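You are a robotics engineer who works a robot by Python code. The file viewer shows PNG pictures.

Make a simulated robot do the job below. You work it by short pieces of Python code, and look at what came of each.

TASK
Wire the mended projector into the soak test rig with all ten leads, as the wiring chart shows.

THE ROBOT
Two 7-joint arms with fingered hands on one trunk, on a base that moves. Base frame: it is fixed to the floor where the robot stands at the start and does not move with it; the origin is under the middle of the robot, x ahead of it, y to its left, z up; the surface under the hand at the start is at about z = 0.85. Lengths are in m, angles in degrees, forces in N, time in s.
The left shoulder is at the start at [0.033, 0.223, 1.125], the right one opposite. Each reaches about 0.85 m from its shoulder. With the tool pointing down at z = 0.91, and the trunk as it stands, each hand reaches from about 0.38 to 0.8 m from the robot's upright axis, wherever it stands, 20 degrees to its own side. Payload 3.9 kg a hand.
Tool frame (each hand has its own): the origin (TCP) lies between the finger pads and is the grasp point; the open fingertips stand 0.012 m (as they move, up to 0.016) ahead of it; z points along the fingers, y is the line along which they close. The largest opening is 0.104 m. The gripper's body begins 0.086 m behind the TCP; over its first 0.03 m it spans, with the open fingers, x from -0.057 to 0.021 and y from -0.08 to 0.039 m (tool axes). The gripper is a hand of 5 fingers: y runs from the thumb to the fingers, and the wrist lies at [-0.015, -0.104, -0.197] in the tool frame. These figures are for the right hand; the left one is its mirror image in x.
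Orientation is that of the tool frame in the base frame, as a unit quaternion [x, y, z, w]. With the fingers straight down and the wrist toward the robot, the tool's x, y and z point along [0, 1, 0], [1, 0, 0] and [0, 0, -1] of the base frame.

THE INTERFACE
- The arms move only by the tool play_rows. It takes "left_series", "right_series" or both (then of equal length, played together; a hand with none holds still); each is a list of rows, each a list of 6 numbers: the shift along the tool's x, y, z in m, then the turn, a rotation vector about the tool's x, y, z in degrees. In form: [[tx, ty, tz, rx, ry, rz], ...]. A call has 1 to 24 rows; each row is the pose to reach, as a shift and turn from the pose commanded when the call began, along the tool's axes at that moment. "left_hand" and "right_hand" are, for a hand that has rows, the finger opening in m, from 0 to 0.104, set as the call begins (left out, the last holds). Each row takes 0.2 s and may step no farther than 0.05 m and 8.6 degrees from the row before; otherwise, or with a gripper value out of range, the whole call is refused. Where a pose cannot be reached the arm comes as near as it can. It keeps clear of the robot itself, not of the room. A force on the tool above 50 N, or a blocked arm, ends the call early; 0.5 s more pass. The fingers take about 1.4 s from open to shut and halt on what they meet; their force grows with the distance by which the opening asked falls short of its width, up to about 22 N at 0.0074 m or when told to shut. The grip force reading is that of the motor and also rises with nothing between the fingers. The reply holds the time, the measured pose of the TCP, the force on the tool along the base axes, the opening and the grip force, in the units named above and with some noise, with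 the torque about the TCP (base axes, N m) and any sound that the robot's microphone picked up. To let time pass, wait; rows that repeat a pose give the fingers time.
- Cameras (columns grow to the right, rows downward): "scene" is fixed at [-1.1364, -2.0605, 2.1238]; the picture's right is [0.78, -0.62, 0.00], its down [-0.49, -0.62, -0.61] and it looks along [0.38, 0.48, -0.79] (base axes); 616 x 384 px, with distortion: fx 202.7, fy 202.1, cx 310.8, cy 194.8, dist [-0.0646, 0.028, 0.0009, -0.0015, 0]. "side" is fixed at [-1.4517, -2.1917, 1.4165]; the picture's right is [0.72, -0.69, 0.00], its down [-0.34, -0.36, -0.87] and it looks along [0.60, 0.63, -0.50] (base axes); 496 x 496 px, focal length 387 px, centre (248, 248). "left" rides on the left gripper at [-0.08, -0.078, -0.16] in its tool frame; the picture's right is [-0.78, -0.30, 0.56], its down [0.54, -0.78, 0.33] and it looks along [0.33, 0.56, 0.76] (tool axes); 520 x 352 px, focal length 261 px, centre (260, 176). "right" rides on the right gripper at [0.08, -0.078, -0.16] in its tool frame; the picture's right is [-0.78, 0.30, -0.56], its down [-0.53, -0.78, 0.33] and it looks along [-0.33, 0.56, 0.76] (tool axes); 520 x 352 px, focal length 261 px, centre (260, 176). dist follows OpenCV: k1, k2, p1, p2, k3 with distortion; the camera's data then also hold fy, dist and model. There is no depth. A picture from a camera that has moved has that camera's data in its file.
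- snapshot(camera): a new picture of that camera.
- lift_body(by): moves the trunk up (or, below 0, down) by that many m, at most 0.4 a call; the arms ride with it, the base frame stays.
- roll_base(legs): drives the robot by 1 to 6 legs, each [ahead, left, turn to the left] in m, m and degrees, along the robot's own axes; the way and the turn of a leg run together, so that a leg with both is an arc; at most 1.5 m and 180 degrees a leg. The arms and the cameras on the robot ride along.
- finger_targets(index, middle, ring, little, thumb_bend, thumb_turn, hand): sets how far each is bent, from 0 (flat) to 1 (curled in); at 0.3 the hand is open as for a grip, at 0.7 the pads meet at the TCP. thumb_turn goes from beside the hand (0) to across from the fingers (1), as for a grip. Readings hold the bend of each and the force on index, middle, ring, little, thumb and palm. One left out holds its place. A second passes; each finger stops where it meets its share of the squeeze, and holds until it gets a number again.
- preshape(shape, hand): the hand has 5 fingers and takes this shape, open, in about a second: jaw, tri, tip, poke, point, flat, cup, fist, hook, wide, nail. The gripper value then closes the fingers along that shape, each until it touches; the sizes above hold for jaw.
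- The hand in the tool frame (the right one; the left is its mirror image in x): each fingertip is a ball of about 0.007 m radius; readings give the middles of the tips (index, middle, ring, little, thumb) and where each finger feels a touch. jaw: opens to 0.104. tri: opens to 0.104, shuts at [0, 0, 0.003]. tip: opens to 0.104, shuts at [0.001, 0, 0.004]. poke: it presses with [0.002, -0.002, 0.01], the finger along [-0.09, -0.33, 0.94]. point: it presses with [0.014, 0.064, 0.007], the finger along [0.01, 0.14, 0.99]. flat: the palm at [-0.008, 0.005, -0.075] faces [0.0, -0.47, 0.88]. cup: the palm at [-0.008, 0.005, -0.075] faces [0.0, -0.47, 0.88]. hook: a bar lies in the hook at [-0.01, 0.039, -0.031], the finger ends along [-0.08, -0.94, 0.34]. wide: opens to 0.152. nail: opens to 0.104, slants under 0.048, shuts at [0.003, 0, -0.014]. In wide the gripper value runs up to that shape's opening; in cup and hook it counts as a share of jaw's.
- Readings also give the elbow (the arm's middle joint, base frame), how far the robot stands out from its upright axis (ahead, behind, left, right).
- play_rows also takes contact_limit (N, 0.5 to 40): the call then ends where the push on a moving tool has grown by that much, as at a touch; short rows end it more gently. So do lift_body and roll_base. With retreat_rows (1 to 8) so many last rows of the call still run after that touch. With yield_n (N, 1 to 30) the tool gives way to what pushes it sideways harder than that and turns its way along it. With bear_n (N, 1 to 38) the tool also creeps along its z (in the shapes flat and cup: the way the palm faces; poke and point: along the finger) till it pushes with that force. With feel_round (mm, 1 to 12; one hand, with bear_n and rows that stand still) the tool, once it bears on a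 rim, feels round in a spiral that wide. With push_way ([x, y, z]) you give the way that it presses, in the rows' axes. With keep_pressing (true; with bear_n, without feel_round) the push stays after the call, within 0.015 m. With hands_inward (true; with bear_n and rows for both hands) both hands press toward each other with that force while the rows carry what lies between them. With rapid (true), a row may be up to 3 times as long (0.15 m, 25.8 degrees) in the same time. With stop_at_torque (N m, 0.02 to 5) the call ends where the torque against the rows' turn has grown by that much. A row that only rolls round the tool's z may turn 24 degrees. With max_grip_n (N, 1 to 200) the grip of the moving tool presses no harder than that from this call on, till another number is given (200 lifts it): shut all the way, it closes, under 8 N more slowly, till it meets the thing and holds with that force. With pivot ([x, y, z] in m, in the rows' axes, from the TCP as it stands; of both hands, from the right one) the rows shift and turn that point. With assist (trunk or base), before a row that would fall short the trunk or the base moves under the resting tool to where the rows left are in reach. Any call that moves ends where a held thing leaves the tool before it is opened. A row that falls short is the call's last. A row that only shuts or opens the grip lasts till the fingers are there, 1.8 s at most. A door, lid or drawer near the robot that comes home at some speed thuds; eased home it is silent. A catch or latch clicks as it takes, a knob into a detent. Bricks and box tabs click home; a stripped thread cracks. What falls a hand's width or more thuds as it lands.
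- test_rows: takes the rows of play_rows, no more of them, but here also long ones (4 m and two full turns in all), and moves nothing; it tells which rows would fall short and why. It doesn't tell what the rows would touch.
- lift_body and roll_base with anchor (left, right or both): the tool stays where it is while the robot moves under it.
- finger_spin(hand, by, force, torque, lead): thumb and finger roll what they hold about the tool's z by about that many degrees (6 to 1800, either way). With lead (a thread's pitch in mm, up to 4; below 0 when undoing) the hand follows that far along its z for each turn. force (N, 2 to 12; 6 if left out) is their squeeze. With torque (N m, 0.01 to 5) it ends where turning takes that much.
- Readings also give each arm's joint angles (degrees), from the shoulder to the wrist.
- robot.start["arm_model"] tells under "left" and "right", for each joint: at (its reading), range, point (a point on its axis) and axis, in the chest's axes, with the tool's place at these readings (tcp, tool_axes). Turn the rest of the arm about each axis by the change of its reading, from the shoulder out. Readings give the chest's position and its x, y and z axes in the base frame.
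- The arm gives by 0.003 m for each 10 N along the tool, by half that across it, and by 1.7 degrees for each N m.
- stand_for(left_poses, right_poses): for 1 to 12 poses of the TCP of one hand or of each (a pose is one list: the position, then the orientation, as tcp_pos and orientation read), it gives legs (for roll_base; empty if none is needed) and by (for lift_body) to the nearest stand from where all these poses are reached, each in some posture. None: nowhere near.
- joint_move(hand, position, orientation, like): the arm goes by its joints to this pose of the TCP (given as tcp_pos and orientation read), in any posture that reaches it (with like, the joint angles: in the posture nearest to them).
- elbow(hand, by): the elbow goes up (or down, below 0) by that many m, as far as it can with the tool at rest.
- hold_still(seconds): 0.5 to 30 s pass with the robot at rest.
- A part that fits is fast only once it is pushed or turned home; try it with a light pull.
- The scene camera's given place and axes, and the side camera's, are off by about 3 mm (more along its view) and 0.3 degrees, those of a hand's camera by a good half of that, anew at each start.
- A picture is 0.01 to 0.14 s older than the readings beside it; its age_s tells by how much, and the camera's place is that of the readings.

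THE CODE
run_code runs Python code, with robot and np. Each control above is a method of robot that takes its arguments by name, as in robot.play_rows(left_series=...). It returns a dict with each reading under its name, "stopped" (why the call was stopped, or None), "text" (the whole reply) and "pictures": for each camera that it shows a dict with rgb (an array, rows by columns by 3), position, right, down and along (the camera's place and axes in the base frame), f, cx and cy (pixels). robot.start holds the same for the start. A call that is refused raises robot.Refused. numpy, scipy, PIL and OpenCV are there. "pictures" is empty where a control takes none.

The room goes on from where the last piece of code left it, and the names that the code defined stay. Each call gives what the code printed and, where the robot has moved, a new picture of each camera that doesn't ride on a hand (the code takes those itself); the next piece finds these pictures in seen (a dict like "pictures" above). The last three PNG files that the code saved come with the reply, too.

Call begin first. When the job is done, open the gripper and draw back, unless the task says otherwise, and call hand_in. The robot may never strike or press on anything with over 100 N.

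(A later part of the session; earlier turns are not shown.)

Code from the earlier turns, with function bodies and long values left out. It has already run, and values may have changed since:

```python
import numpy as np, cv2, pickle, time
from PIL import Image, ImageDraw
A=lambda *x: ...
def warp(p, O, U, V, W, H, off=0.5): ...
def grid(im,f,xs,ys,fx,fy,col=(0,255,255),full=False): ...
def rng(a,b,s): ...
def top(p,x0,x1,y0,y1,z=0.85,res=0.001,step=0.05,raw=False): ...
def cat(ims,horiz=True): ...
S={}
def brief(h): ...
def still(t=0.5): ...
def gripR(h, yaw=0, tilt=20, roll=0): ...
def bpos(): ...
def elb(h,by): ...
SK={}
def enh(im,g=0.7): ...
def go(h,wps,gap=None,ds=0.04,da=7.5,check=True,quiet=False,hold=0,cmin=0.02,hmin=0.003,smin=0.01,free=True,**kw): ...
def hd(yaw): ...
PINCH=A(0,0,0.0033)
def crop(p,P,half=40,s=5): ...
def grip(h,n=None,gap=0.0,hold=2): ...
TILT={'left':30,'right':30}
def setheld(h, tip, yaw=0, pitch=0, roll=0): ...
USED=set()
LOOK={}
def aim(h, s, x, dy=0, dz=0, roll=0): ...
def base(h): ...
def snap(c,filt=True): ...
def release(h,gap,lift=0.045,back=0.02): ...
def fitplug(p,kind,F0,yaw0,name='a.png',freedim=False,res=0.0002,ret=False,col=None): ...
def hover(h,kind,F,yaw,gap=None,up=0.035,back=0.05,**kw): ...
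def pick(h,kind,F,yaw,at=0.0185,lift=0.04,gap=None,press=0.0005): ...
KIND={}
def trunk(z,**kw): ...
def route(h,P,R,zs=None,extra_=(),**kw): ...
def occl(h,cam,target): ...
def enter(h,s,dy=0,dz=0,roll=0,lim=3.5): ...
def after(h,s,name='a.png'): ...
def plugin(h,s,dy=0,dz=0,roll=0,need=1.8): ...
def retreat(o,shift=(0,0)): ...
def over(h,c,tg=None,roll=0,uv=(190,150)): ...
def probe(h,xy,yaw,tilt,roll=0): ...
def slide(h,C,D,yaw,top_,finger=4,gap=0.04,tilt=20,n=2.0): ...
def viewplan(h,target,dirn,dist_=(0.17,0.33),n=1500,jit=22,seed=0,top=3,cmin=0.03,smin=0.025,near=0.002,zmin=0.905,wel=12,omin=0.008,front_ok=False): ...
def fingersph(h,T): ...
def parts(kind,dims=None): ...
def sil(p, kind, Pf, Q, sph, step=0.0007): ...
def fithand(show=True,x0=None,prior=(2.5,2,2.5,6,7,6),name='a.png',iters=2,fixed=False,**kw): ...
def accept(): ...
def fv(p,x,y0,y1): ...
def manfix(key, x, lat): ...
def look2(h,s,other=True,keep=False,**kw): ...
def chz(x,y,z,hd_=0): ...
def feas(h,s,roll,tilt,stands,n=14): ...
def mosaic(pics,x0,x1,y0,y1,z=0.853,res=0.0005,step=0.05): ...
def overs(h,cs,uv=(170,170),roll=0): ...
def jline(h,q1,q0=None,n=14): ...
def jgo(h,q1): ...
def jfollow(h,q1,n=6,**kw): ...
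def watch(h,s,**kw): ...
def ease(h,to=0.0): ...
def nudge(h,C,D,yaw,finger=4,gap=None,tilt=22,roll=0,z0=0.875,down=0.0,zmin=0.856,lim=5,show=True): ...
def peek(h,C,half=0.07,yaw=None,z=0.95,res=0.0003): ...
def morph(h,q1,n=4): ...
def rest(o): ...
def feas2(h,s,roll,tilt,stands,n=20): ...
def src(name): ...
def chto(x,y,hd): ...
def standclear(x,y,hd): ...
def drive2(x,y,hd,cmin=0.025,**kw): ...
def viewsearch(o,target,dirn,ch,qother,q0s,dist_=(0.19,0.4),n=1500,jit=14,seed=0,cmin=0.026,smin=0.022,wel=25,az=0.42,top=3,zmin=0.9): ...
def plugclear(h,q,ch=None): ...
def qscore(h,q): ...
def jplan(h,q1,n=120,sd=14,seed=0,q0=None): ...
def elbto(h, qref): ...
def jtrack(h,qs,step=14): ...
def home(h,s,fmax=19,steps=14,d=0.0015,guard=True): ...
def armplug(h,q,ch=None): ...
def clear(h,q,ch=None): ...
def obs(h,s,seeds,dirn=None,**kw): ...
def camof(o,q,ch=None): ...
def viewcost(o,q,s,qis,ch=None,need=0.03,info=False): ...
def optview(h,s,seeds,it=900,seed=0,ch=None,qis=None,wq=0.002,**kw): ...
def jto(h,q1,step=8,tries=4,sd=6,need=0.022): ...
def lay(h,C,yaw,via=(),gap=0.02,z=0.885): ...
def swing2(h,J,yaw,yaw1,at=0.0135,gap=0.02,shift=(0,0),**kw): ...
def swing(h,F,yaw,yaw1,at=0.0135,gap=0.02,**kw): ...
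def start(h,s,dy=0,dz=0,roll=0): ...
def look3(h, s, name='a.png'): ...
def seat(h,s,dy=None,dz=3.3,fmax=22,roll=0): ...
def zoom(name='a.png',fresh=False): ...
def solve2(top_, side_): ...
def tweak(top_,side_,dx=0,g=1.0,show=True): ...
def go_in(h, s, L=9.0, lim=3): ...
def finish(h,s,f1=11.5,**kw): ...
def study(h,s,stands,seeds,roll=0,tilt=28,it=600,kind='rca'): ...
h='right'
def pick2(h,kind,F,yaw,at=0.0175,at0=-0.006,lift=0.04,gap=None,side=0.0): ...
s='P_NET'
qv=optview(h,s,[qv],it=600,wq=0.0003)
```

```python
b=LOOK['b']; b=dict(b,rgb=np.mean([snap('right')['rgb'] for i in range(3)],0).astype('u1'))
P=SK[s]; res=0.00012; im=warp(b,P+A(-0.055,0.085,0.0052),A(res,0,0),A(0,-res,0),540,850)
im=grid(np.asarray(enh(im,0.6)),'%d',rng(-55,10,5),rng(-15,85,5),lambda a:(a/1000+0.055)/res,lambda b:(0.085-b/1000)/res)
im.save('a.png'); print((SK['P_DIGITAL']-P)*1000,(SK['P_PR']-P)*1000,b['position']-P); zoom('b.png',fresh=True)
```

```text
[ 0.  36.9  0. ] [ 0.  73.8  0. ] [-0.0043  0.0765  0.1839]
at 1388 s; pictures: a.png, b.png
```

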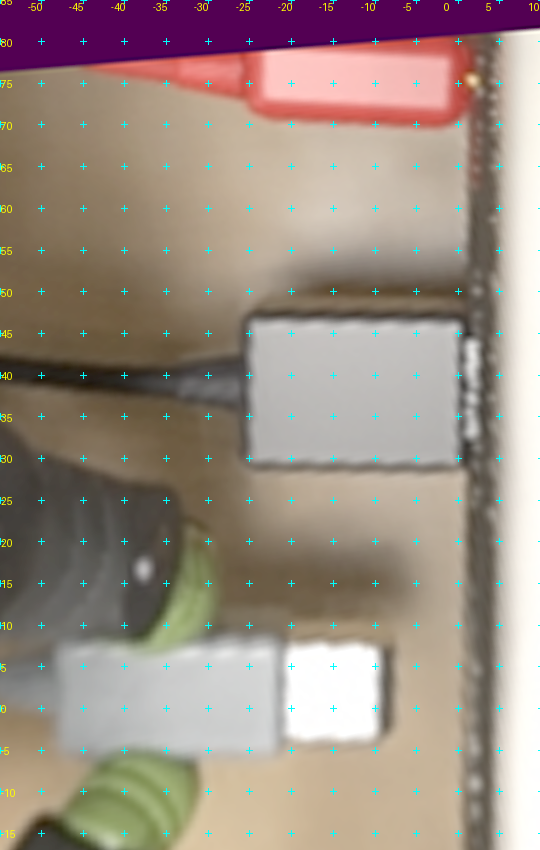

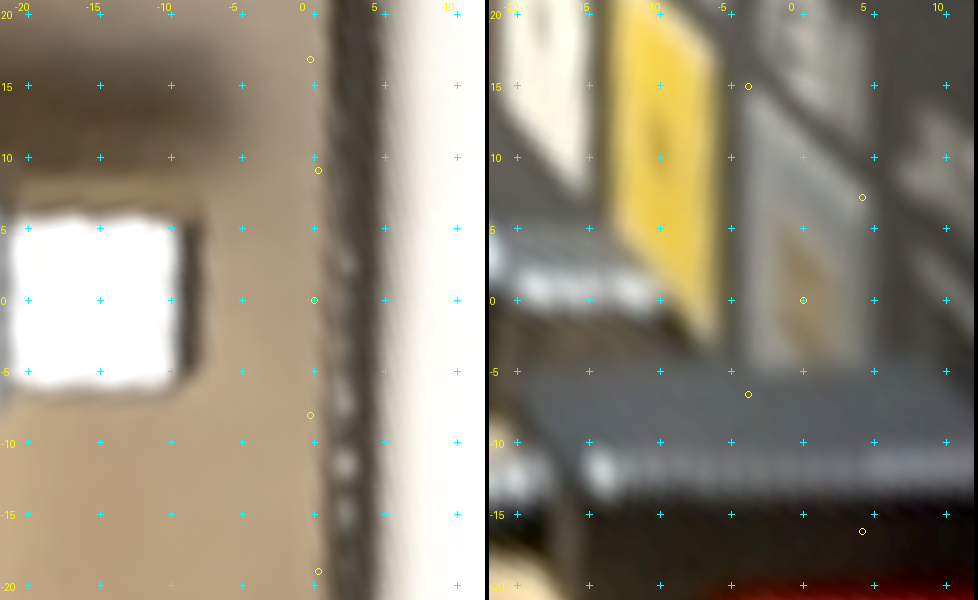

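```python
P,R=base(h); go(h,(P+A(0,-0.0004,-0.0003),R),check=False,quiet=True); LOOK['off']=LOOK['off']+A(-0.002,0,0)
go_in(h,s,L=11)
```

```text
>> stopped in row 16 (right hand): the force on the tool changed by as much as was asked; the commanded pose now lies on the row's line, as far along as the tool got
right tcp [ 0.7482 -0.0846  0.8906] F [ 0.3 -0.3 -0.2] gap 0.0039 gf 21.0 ff [21.4, 0.1, 0.0, 0.1, 21.1, 0.0] elb [ 0.49 -0.18  1.14] q [80.7, -4.6, -101.8, 32.4, -119.2, 103.7, -17.5] stop: stopped in row 16 (right hand): the force on the tool changed by as much as was asked; the commanded pose now lies on the row's line, as far along as the tool got
entered [ 3.1 -0.1  0.8] [-0.4 -0.   0.2]
0 read [ 3.3 -1.9  0.7] F [-2.7  0.8  0.7] gf 22.2
1 read [ 6.9 -2.   0.7] F [-3.7  0.4  0.5] gf 22.2
2 read [ 7.4 -2.1  0.7] F [-3.5 -0.3  0.3] gf 21.7
at 1395 s; pictures: scene, side, a.png
```

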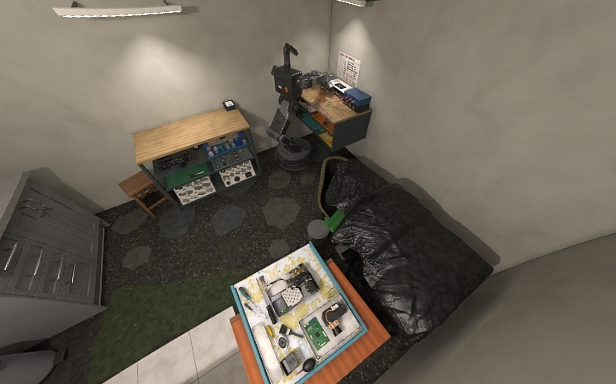

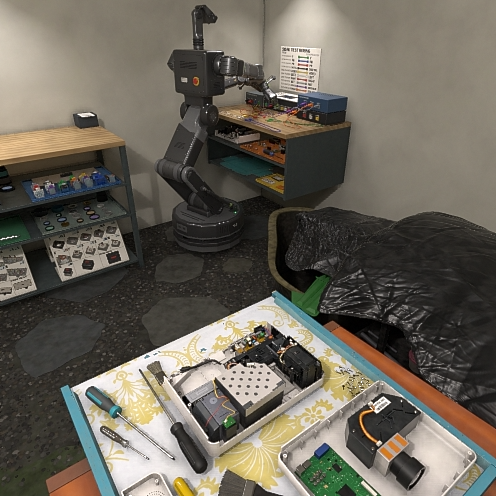

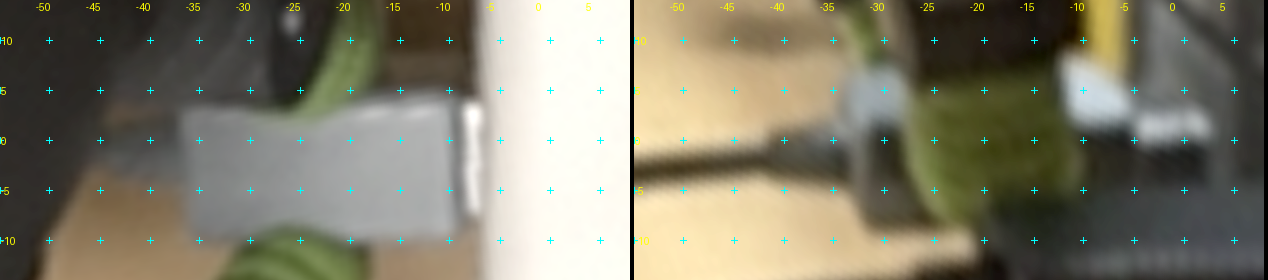

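```python
got=home(h,s,fmax=13.5,steps=10,guard=False); look3(h,s); brief(h)
```

```text
0 read [ 8.7 -1.   0.4] F [-6.5 -1.5  0.8] gf 21.9
1 read [ 8.7 -1.3  1.6] F [-6.9 -0.8  1.2] gf 21.7
2 read [10.  -0.8  0.3] F [-9.5 -0.9  1.5] gf 22.2
3 read [10.5 -0.8  0.7] F [-11.1  -1.8   2.1] gf 21.8
  >> heard: snap
4 read [13.7 -0.3 -0.1] F [-8.4 -0.7  1.8] gf 22.3
5 read [13.9  0.8  1.3] F [-10.6  -0.5   2.4] gf 21.9
right tcp [ 0.7586 -0.0834  0.8914] F [-10.6  -0.5   2.4] gap 0.0039 gf 21.9 ff [23.5, 0.1, 0.0, 0.0, 22.6, 0.0] elb [ 0.48 -0.15  1.14] q [79.9, -10.0, -102.4, 19.7, -119.6, 100.3, -24.3] stop: None
at 1399 s; pictures: scene, side, a.png
```

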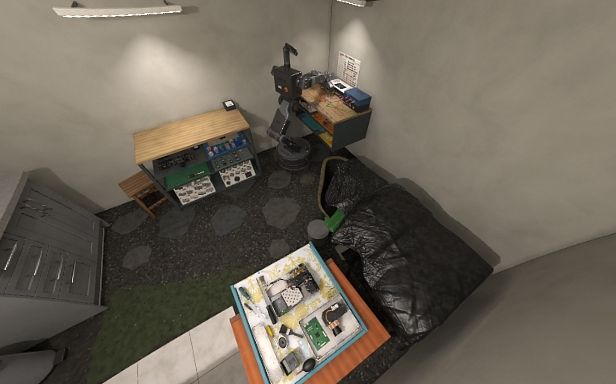

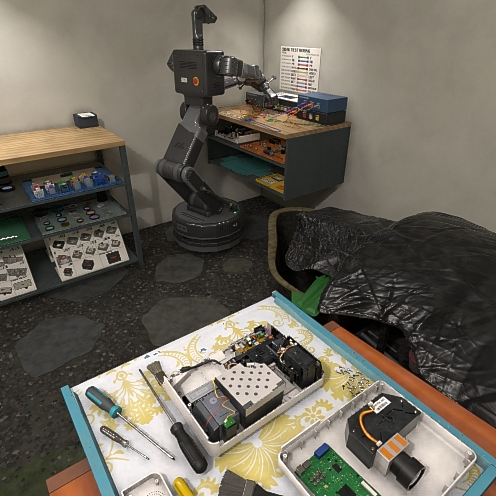

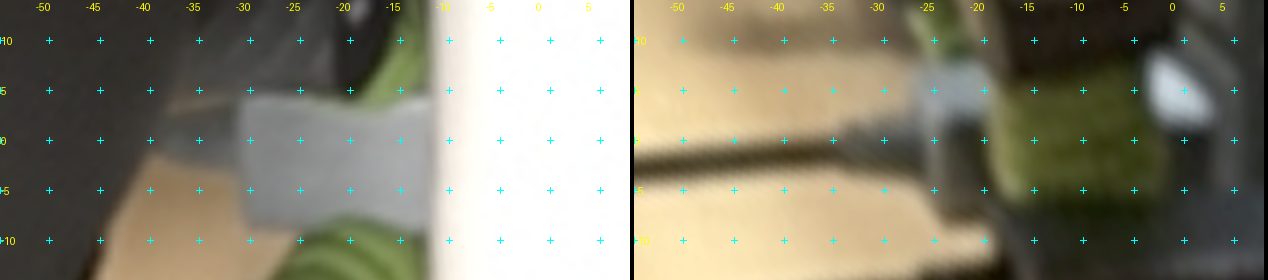

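```python
USED.add(s); release(h,0.0205,lift=0.045,back=0.025); still(); look3(h,s,'b.png')
go(h,[(A(0.68,-0.12,0.96),gripR(h,20,28)),(A(0.60,-0.20,0.95),gripR(h,70,28))]); still(); p=snap(h)
enh(top(p,0.44,0.66,-0.24,0.0,z=0.856,res=0.0003,step=0.02),0.8).save('a.png')
```

```text
eased [ 0.1  0.9 -0.4]
right tcp [ 0.7554 -0.0855  0.8916] F [-0.5 -0.1  0. ] gap 0.0229 gf 0.1 ff [0.0, 0.0, 0.0, 0.1, 0.0, 0.1] elb [ 0.49 -0.18  1.14] q [80.6, -6.3, -102.1, 27.9, -119.4, 102.3, -20.2] stop: None
right tcp [ 0.7301 -0.086   0.9355] F [-0.5  0.2 -0.3] gap 0.0229 gf 0.1 ff [0.1, 0.0, 0.1, 0.1, 0.0, 0.0] elb [ 0.51 -0.21  1.17] q [85.6, 1.4, -99.7, 47.4, -116.6, 111.1, -11.9] stop: None
right tcp [ 0.5996 -0.2017  0.9498] F [-0.2 -1.  -0.7] gap 0.0227 gf 0.0 ff [0.1, 0.0, 0.0, 0.1, 0.0, 0.0] elb [ 0.42 -0.55  1.22] q [99.6, 64.3, -120.0, 133.6, -151.7, 65.6, -46.2] stop: None
at 1411 s; pictures: scene, side, b.png, a.png
```

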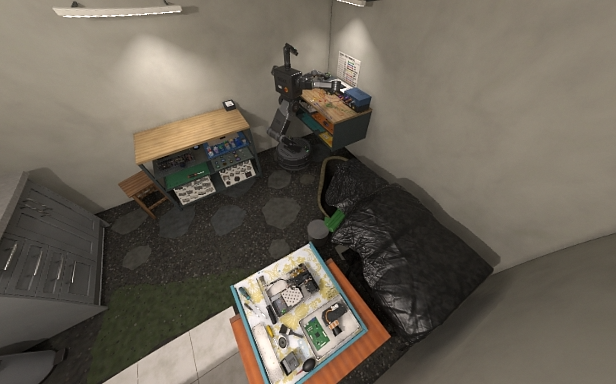

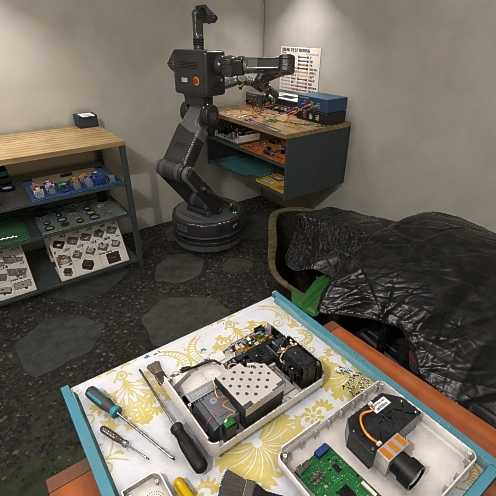

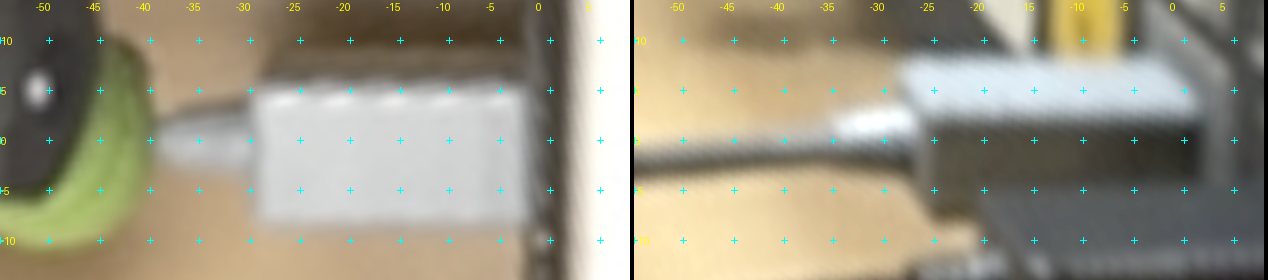

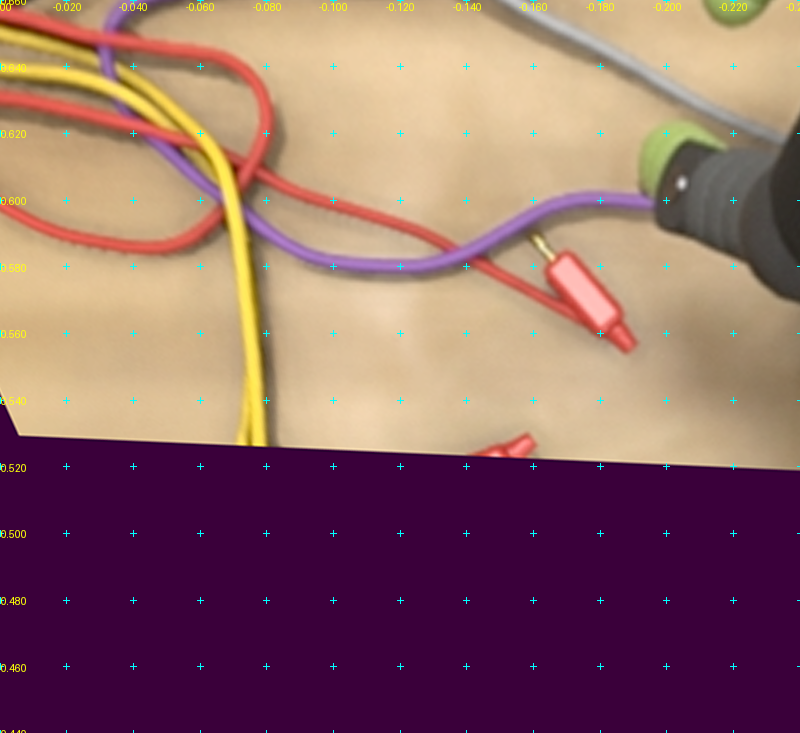

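```python
print(S['left_elbow'])
go(h,(A(0.61,-0.21,0.96),gripR(h,95,28)))
b=bpos(); drive2(0.03,-0.13,b[2])
TILT[h]=28; F,yaw,im=hover(h,'rca',A(0.507,-0.13),125,gap=0.02,back=0.04)
p=snap(h); enh(top(p,0.44,0.58,-0.20,-0.03,z=0.855,res=0.0002,step=0.01),0.8).save('b.png')
```

```text
[0.3492, 0.1741, 1.0095]
right tcp [ 0.6108 -0.2118  0.9616] F [-0.1 -0.1 -1.4] gap 0.0227 gf 0.1 ff [0.0, 0.0, 0.0, 0.0, 0.1, 0.0] elb [ 0.38 -0.58  1.23] q [107.1, 72.7, -124.5, 124.6, -133.5, 36.3, -85.9] stop: None
   left clear 0.042 tcp [0.743 0.095 1.023] elb [0.23 0.18 1.01]
   right clear 0.102 tcp [ 0.518 -0.243  0.961] elb [ 0.29 -0.61  1.23]
base [ 0.032  -0.1294 15.05  ] None [0.763, 0.354, 0.326, 0.606]
right tcp [ 0.5276 -0.1632  0.8967] F [ 0.8 -0.1  1.2] gap 0.0217 gf 0.1 ff [0.0, 0.0, 0.0, 0.1, 0.0, 0.1] elb [ 0.36 -0.54  1.21] q [94.6, 55.0, -120.8, 103.5, -89.0, 17.2, -146.4] stop: None
  plug front [ 0.5075 -0.1312  0.8561] yaw 130.5 score 188 []
at 1417 s; pictures: scene, side, a.png, b.png
```

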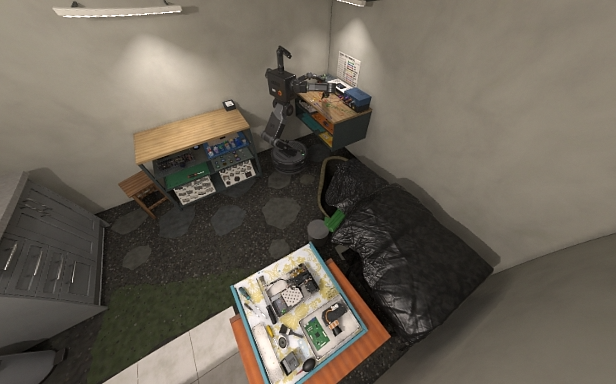

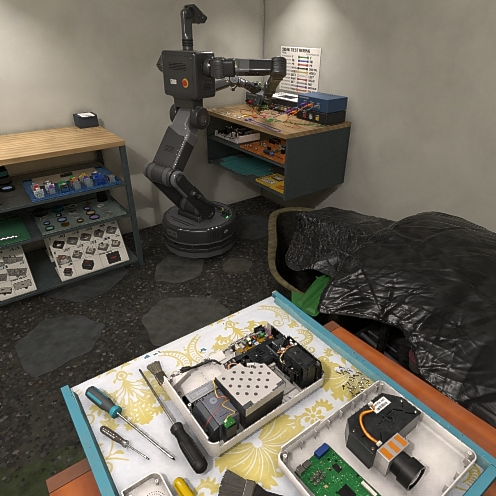

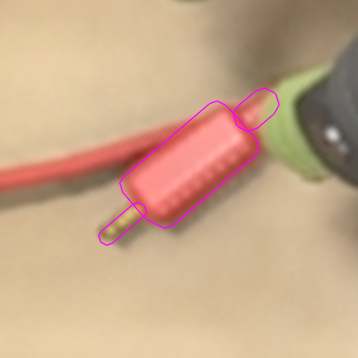

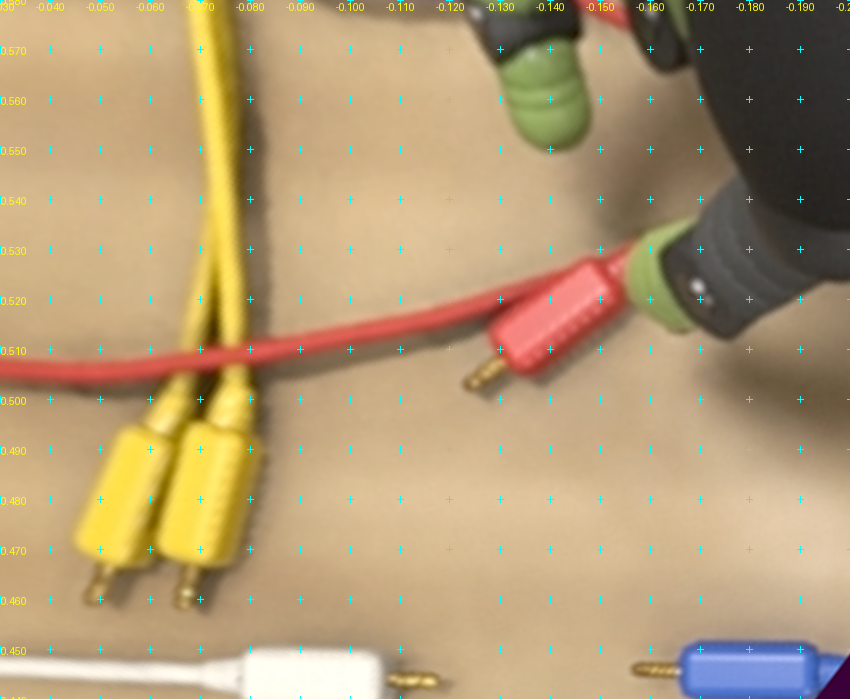

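```python
im=pick(h,'rca',F,yaw,at=0.018,gap=0.019,press=0.0005,lift=0.035); im.save('b.png')
P,R=base(h); go(h,(P+A(0.01,0.02,0.05),R),ds=0.01,contact_limit=3); still(); p=snap(h); Image.fromarray(p['rgb']).resize((1040,704),Image.LANCZOS).save('a.png')
```

```text
>> stopped in row 10 (right hand): the force on the tool changed by as much as was asked; the commanded pose now lies on the row's line, as far along as the tool got
right tcp [ 0.5211 -0.1458  0.8635] F [ 0.6 -0.8  3.2] gap 0.0189 gf 0.0 ff [0.0, 0.1, 0.1, 0.1, 2.7, 0.0] elb [ 0.38 -0.52  1.18] q [87.3, 51.1, -117.4, 98.2, -77.8, 16.4, -163.0] stop: stopped in row 10 (right hand): the force on the tool changed by as much as was asked; the commanded pose now lies on the row's line, as far along as the tool got
right tcp [ 0.5192 -0.1475  0.8626] F [-0.1 -0.5  3.5] gap 0.0 gf 6.5 ff [7.7, 0.0, 0.1, 0.0, 10.3, 0.0] elb [ 0.38 -0.52  1.18] q [87.3, 51.1, -117.5, 98.3, -77.8, 16.4, -163.0] stop: None
right tcp [ 0.5191 -0.1473  0.8624] F [-0.9 -1.5  3.7] gap 0.0 gf 21.6 ff [21.8, 0.0, 0.0, 0.1, 25.3, 0.0] elb [ 0.38 -0.52  1.18] q [87.3, 51.1, -117.5, 98.3, -77.8, 16.4, -162.9] stop: None
right tcp [ 0.5182 -0.1448  0.8958] F [-0.4  0.   0.4] gap 0.0 gf 9.8 ff [11.1, 0.0, 0.0, 0.1, 11.1, 0.0] elb [ 0.37 -0.53  1.2 ] q [92.3, 52.6, -117.9, 101.8, -80.3, 19.2, -158.0] stop: None
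right tcp [ 0.5287 -0.1262  0.9473] F [-0.   0.3  0. ] gap 0.0 gf 9.5 ff [11.1, 0.1, 0.1, 0.0, 11.2, 0.0] elb [ 0.38 -0.52  1.22] q [97.3, 51.1, -115.1, 102.3, -79.2, 25.0, -154.0] stop: None
at 1430 s; pictures: scene, side, b.png, a.png
```

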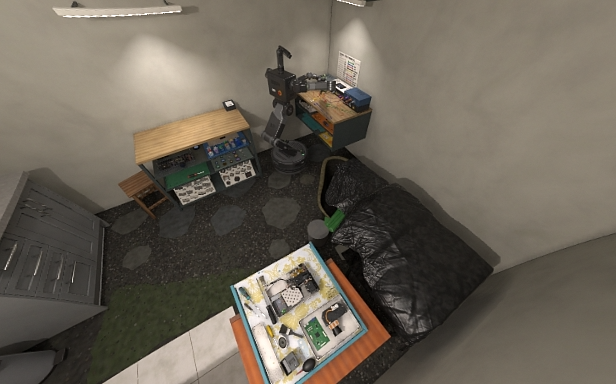

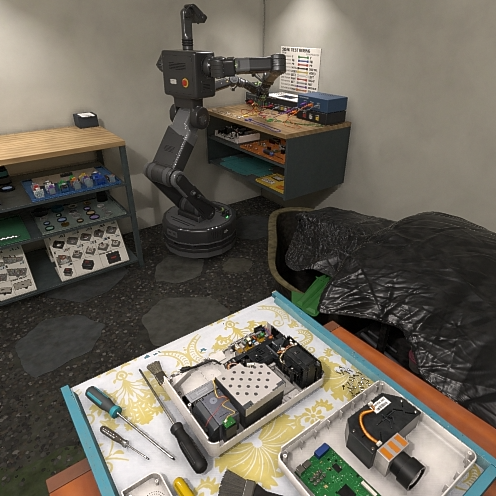

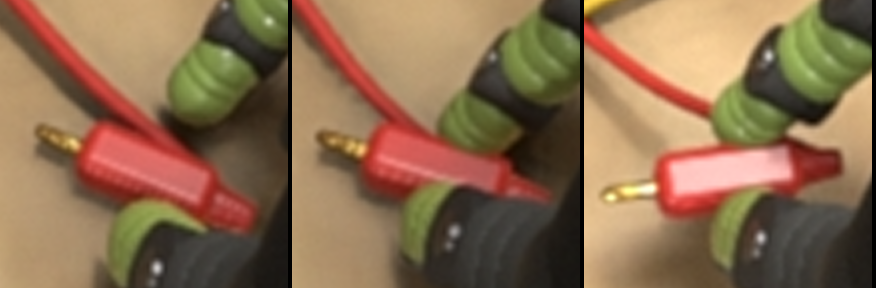

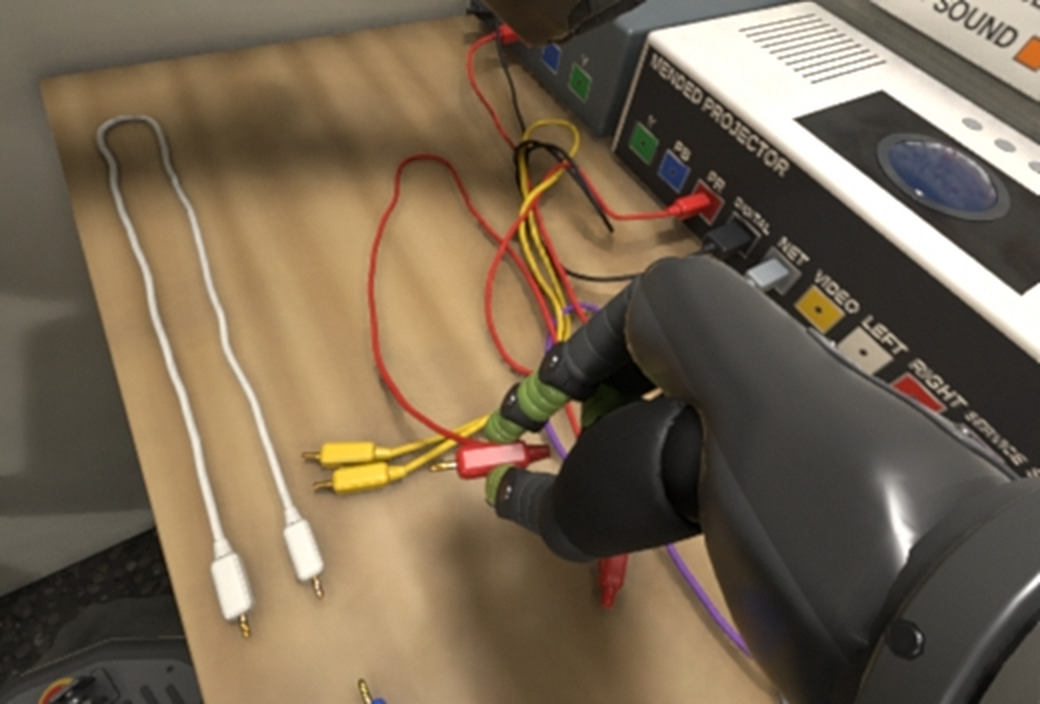

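```python
c0=p; P,R=base(h); print(S['right_fingertips'])
go(h,(A(0.545,-0.13,0.93),gripR(h,60,28)),ds=0.01,da=5,contact_limit=3); still(); c1=snap(h)
cat([crop(c,c['T'][0],60,5) for c in (c0,c1)]).save('a.png')
```

```text
[[0.0051, 0.0061, 0.0048], [-0.0095, -0.0021, -0.0588], [-0.0252, -0.004, -0.067], [-0.0372, -0.0055, -0.0707], [-0.0026, -0.0123, 0.004]]
right tcp [ 0.5438 -0.13    0.9287] F [-0.1  0.5  0.1] gap 0.0 gf 9.9 ff [11.1, 0.0, 0.1, 0.1, 11.2, 0.1] elb [ 0.41 -0.46  1.17] q [83.7, 39.8, -102.9, 118.1, -149.1, 83.8, -37.0] stop: None
at 1434 s; pictures: scene, side, a.png
```

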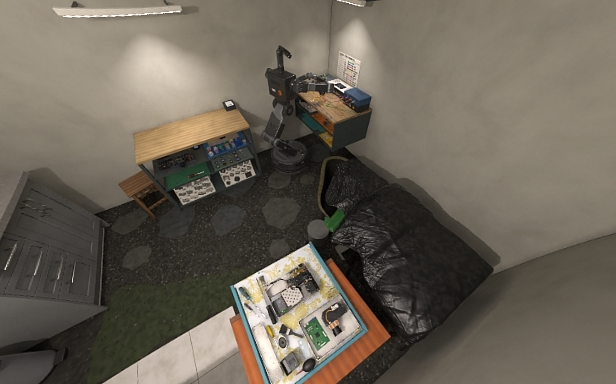

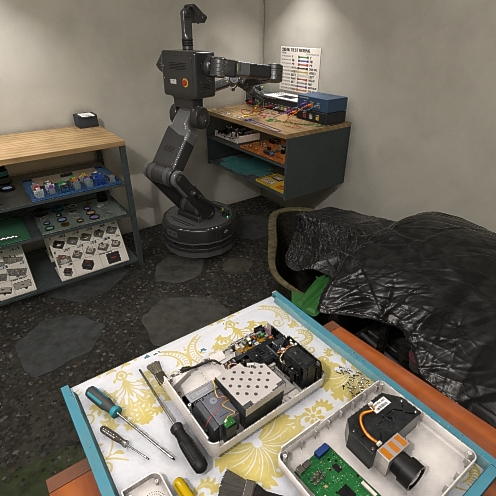

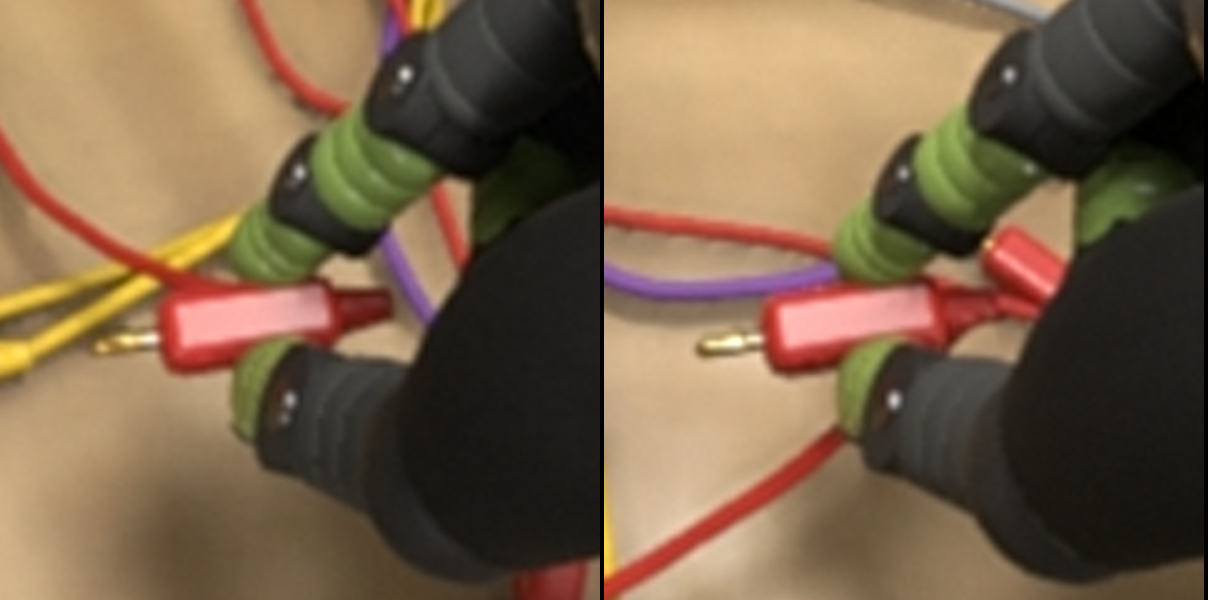

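```python
R=gripR(h,35,28)
go(h,[(A(0.515,-0.16,0.90),R),(A(0.532,-0.145,0.872),R)],ds=0.008,da=5,contact_limit=3)
go(h,(A(0.532,-0.145,0.859),R),ds=0.001,contact_limit=2,check=False,quiet=True); c0=snap(h)
grip(h,None,gap=0.021,hold=2); still(); c1=snap(h); print(S['right_fingertips'])
cat([crop(c,c['T'][0],60,5) for c in (c0,c1)]).save('a.png')
```

```text
right tcp [ 0.5335 -0.1455  0.8712] F [-0.1  0.5 -0.1] gap 0.0 gf 10.2 ff [12.0, 0.0, 0.1, 0.0, 11.9, 0.0] elb [ 0.43 -0.39  1.16] q [83.6, 27.2, -112.9, 110.2, -141.8, 97.2, -8.0] stop: None
  >> stopped in row 11 (right hand): the force on the tool changed by as much as was asked; the commanded pose now lies on the row's line, as far along as the tool got
right tcp [ 0.5308 -0.1452  0.865 ] F [0.5 1.  1.3] gap 0.0 gf 9.6 ff [11.1, 0.1, 0.0, 0.0, 11.4, 0.1] elb [ 0.43 -0.39  1.16] q [82.9, 27.0, -113.3, 109.5, -142.5, 96.6, -7.7] stop: stopped in row 11 (right hand): the force on the tool changed by as much as was asked; the commanded pose now lies on the row's line, as far along as the tool got
right tcp [ 0.5324 -0.1453  0.8652] F [ 0.3 -0.3 -0.7] gap 0.0222 gf 0.0 ff [0.1, 0.0, 0.0, 0.0, 0.0, 0.0] elb [ 0.43 -0.39  1.16] q [82.9, 27.0, -113.4, 109.5, -142.5, 96.6, -7.7] stop: None
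[[0.0004, 0.0184, 0.0033], [-0.0089, -0.0029, -0.0464], [-0.025, -0.0074, -0.0556], [-0.0362, -0.0085, -0.0614], [0.0, -0.0178, 0.0023]]
at 1443 s; pictures: scene, side, a.png
```

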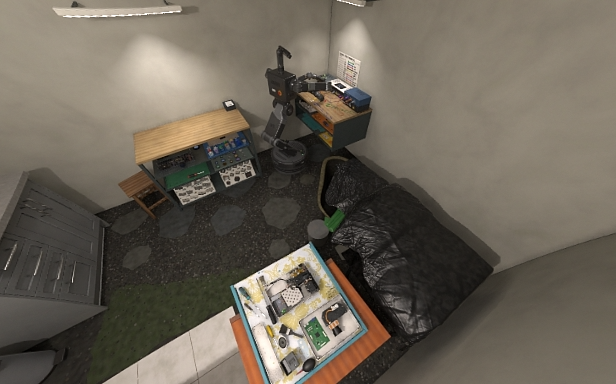

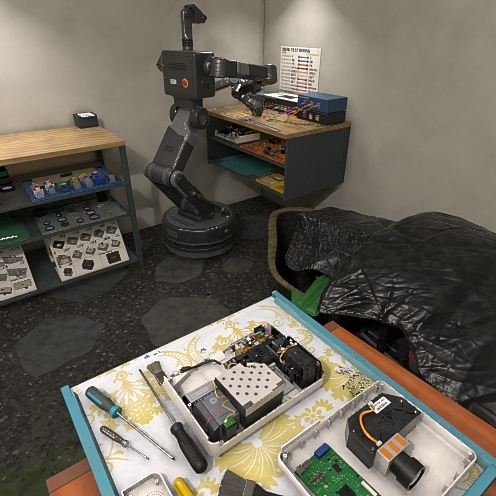

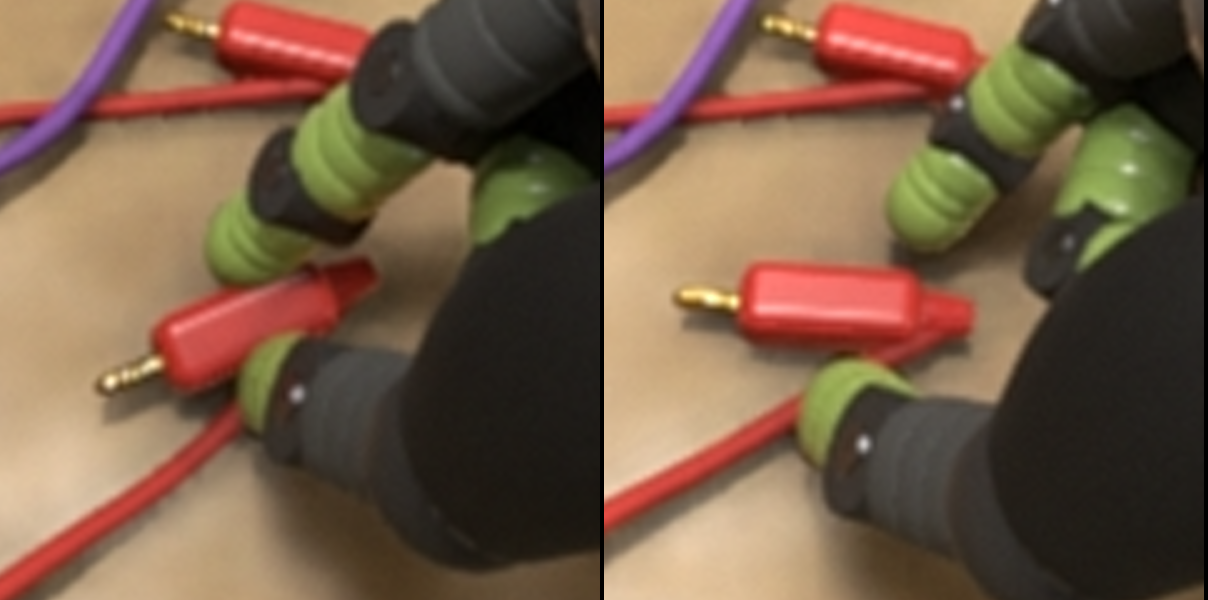

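```python
P,R=base(h); go(h,(P+A(0,0,0.025)-hd(35)*0.02,R),ds=0.008); still()
F,yaw,im=fitplug(snap(h),'rca',A(0.543,-0.127),50,name='b.png'); J=A(F[0],F[1],0)-hd(yaw)*0.0345
R=gripR(h,yaw,28); G=A(F[0],F[1],0)-hd(yaw)*0.013-R@PINCH; G[2]=0.8662
go(h,[(G+A(0,0,0.02),R),(G,R)],ds=0.003,gap=0.018,contact_limit=2,quiet=True); grip(h,4); P=base(h)[0]; go(h,(P+A(0,0,0.003),R),check=False,quiet=True)
im=swing2(h,J,yaw,5,at=0.013,gap=0.02); im.save('a.png')
```

```text
right tcp [ 0.5162 -0.1565  0.8904] F [-0.2  0.3 -0.3] gap 0.0221 gf 0.1 ff [0.0, 0.0, 0.0, 0.1, 0.0, 0.1] elb [ 0.42 -0.41  1.17] q [85.2, 29.6, -112.4, 115.9, -140.8, 100.2, -6.9] stop: None
  plug front [ 0.5465 -0.1289  0.8561] yaw 53.3 score 104 []
right tcp [ 0.5379 -0.1415  0.8648] F [ 1.  -0.5  0.8] gap 0.0077 gf 4.2 ff [4.1, 0.0, 0.1, 0.0, 3.7, 0.0] elb [ 0.42 -0.43  1.17] q [85.9, 33.9, -117.7, 113.9, -151.7, 81.9, -20.2] stop: None
  >> stopped in row 5 (right hand): the force on the tool changed by as much as was asked; the commanded pose now lies on the row's line, as far along as the tool got
right tcp [ 0.5453 -0.1559  0.8644] F [ 0.6 -0.1  1.7] gap 0.0079 gf 3.4 ff [4.6, 0.1, 0.0, 0.1, 4.1, 0.0] elb [ 0.43 -0.34  1.16] q [84.8, 16.8, -113.6, 93.0, -121.4, 104.1, 11.3] stop: stopped in row 5 (right hand): the force on the tool changed by as much as was asked; the commanded pose now lies on the row's line, as far along as the tool got
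right tcp [ 0.5453 -0.156   0.864 ] F [ 0.6 -0.7  0.7] gap 0.0211 gf 0.0 ff [0.0, 0.0, 0.0, 0.1, 0.1, 0.0] elb [ 0.43 -0.34  1.16] q [84.8, 16.8, -113.7, 92.9, -121.4, 104.1, 11.4] stop: None
at 1461 s; pictures: scene, side, b.png, a.png
```

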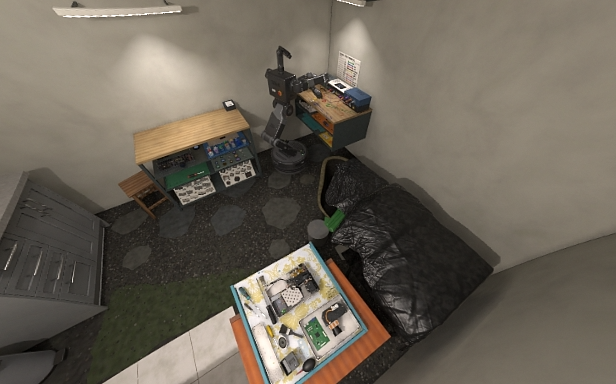

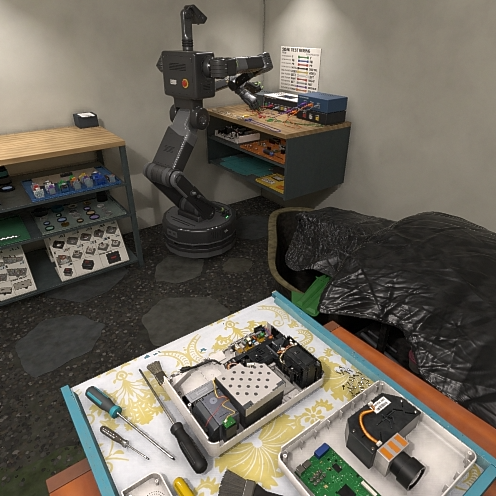

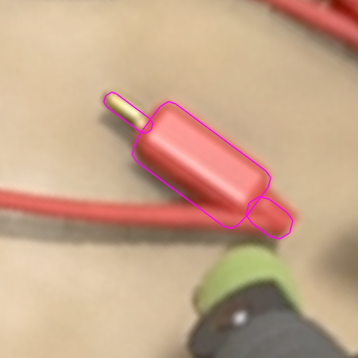

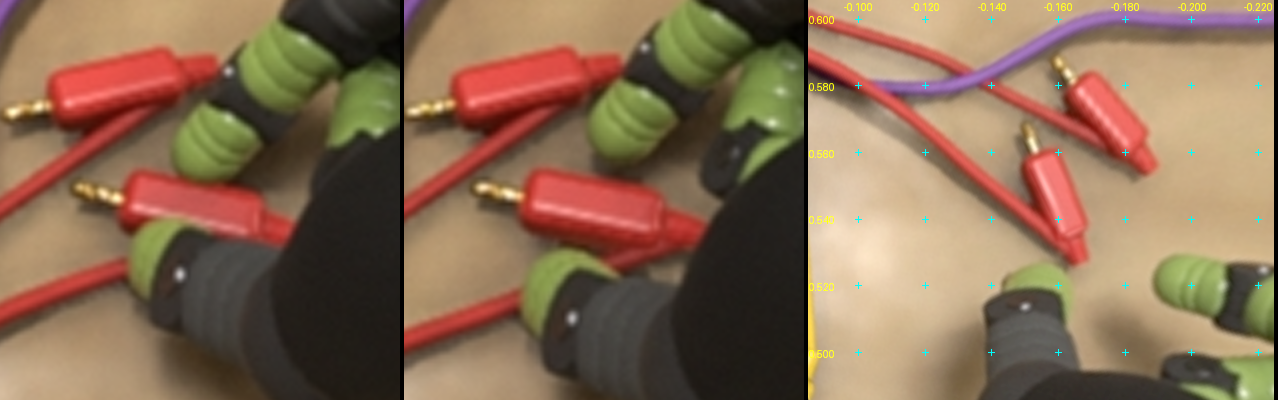

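```python
F,yaw,im=fitplug(snap(h),'rca',A(0.559,-0.154),22,name='b.png')
code='''
def pickhigh(h,F,yaw,at=0.014,z=0.8655,gap=0.018,lift=0.03):
    R=gripR(h,yaw,TILT[h]); G=A(F[0],F[1],0)-hd(yaw)*at-R@PINCH; G[2]=z
    go(h,[(G+A(0,0,0.02),R),(G,R)],ds=0.003,gap=gap,contact_limit=2,quiet=True); c0=snap(h); grip(h,5); grip(h,22); P=base(h)[0]
    go(h,(P+A(0,0,lift),R),ds=0.006,quiet=True); still(); c1=snap(h); KIND[h]='rca'; setheld(h,((at+0.0103)*1000+1.7,0,-(P[2]-0.8562)*1000))
    return cat([crop(c,c['T'][0],45,4) for c in (c0,c1)])
'''
open('lib59.py','w').write(code); exec(compile(code,'lib59.py','exec'))
im=pickhigh(h,F,yaw,at=0.015,z=0.865,lift=0.05); cs=[]
for P,yw in ((A(0.55,-0.25,0.92),0),(A(0.59,-0.34,0.925),-15)):
    go(h,(P,gripR(h,yw,28)),ds=0.012,da=5,contact_limit=3); still(); cs.append(snap(h))
cat([im]+[crop(c,c['T'][0],90,2) for c in cs]).save('a.png')
```

```text
plug front [ 0.5595 -0.1535  0.8561] yaw 20.3 score 204 []
right tcp [ 0.5442 -0.1596  0.8666] F [-1.  -0.3  1.8] gap 0.0054 gf 4.9 ff [5.9, 0.0, 0.0, 0.1, 5.3, 0.0] elb [ 0.43 -0.34  1.21] q [93.3, 18.3, -125.7, 102.4, -124.1, 92.4, 8.1] stop: None
right tcp [ 0.5459 -0.1595  0.8697] F [1.6 0.4 8. ] gap 0.0043 gf 21.9 ff [19.4, 0.1, 0.1, 0.0, 22.5, 0.1] elb [ 0.43 -0.35  1.21] q [93.6, 18.3, -125.5, 102.5, -124.1, 92.5, 8.0] stop: None
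  >> stopped in row 4 (right hand): the held thing left the tool; the commanded pose is now the measured one
right tcp [ 0.5439 -0.1604  0.8756] F [ 1.1  0.3 -0.3] gap 0.0001 gf 22.4 ff [0.0, 0.1, 0.0, 0.0, 0.0, 0.0] elb [ 0.43 -0.35  1.21] q [94.5, 18.7, -125.0, 103.4, -123.2, 93.0, 7.6] stop: stopped in row 4 (right hand): the held thing left the tool; the commanded pose is now the measured one
right tcp [ 0.5513 -0.2491  0.9212] F [ 0.5  1.  -0.2] gap 0.0001 gf 22.3 ff [0.0, 0.0, 0.0, 0.0, 0.0, 0.1] elb [ 0.42 -0.41  1.24] q [99.0, 29.7, -122.3, 106.5, -113.6, 100.5, 13.4] stop: None
right tcp [ 0.5891 -0.3401  0.9243] F [-0.1  0.2 -0.3] gap 0.0001 gf 22.2 ff [0.1, 0.0, 0.1, 0.0, 0.0, 0.0] elb [ 0.41 -0.46  1.24] q [99.6, 38.8, -123.0, 98.4, -111.3, 100.1, 10.8] stop: None
at 1480 s; pictures: scene, side, b.png, a.png
```

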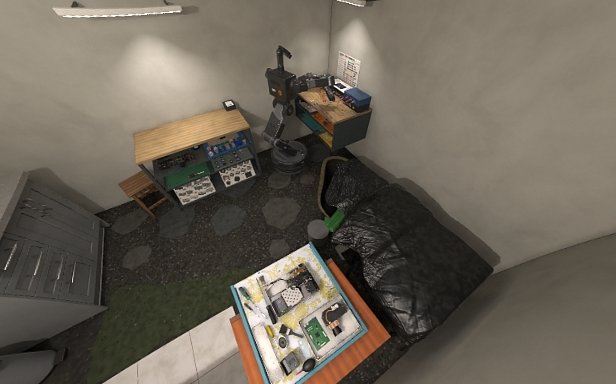

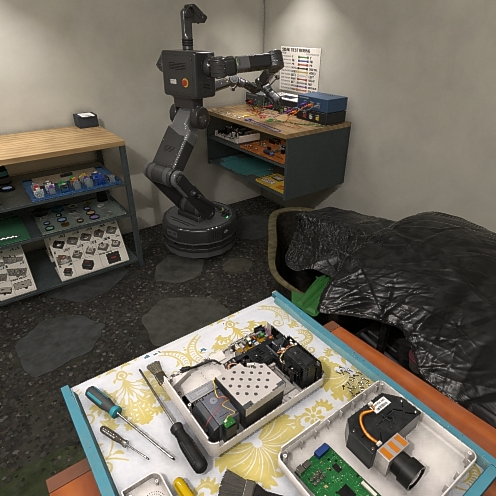

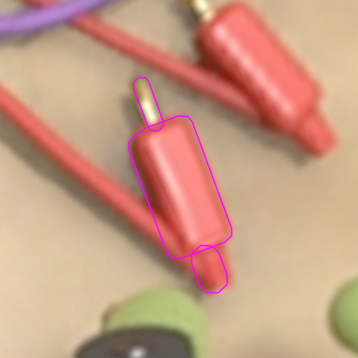

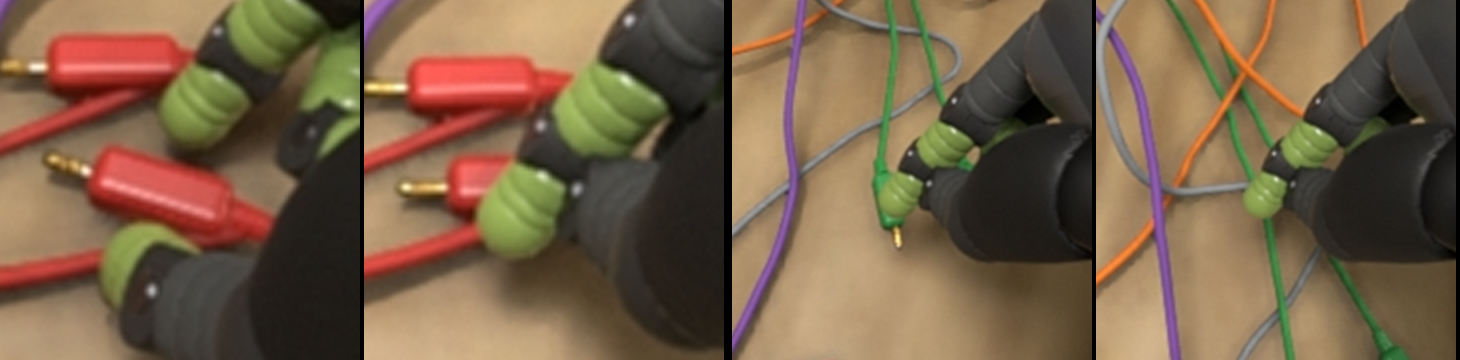

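```python
grip(h,None,gap=0.024); still(); print(S['right_fingertips'])
go(h,[(A(0.55,-0.24,0.92),gripR(h,10,28)),(A(0.515,-0.175,0.895),gripR(h,25,28))],gap=0.021); still()
F,yaw,im=fitplug(snap(h),'rca',A(0.559,-0.152),33,name='b.png')
```

```text
right tcp [ 0.5891 -0.34    0.9244] F [0.8 0.7 1. ] gap 0.025 gf 0.0 ff [0.0, 0.0, 0.0, 0.1, 0.0, 0.0] elb [ 0.41 -0.46  1.24] q [99.6, 38.8, -123.0, 98.4, -111.3, 100.1, 10.8] stop: None
[[0.0006, 0.0189, 0.0041], [-0.0085, -0.004, -0.0463], [-0.0249, -0.007, -0.0552], [-0.0357, -0.0094, -0.0623], [0.0001, -0.0199, 0.0027]]
right tcp [ 0.5149 -0.1758  0.8952] F [ 0.6 -0.6  0.9] gap 0.0232 gf 0.1 ff [0.0, 0.0, 0.0, 0.1, 0.0, 0.0] elb [ 0.43 -0.37  1.23] q [97.8, 23.0, -125.9, 114.9, -126.0, 94.7, 9.0] stop: None
  plug front [ 0.5596 -0.1534  0.8561] yaw 44.3 score 89 []
at 1484 s; pictures: scene, side, b.png
```

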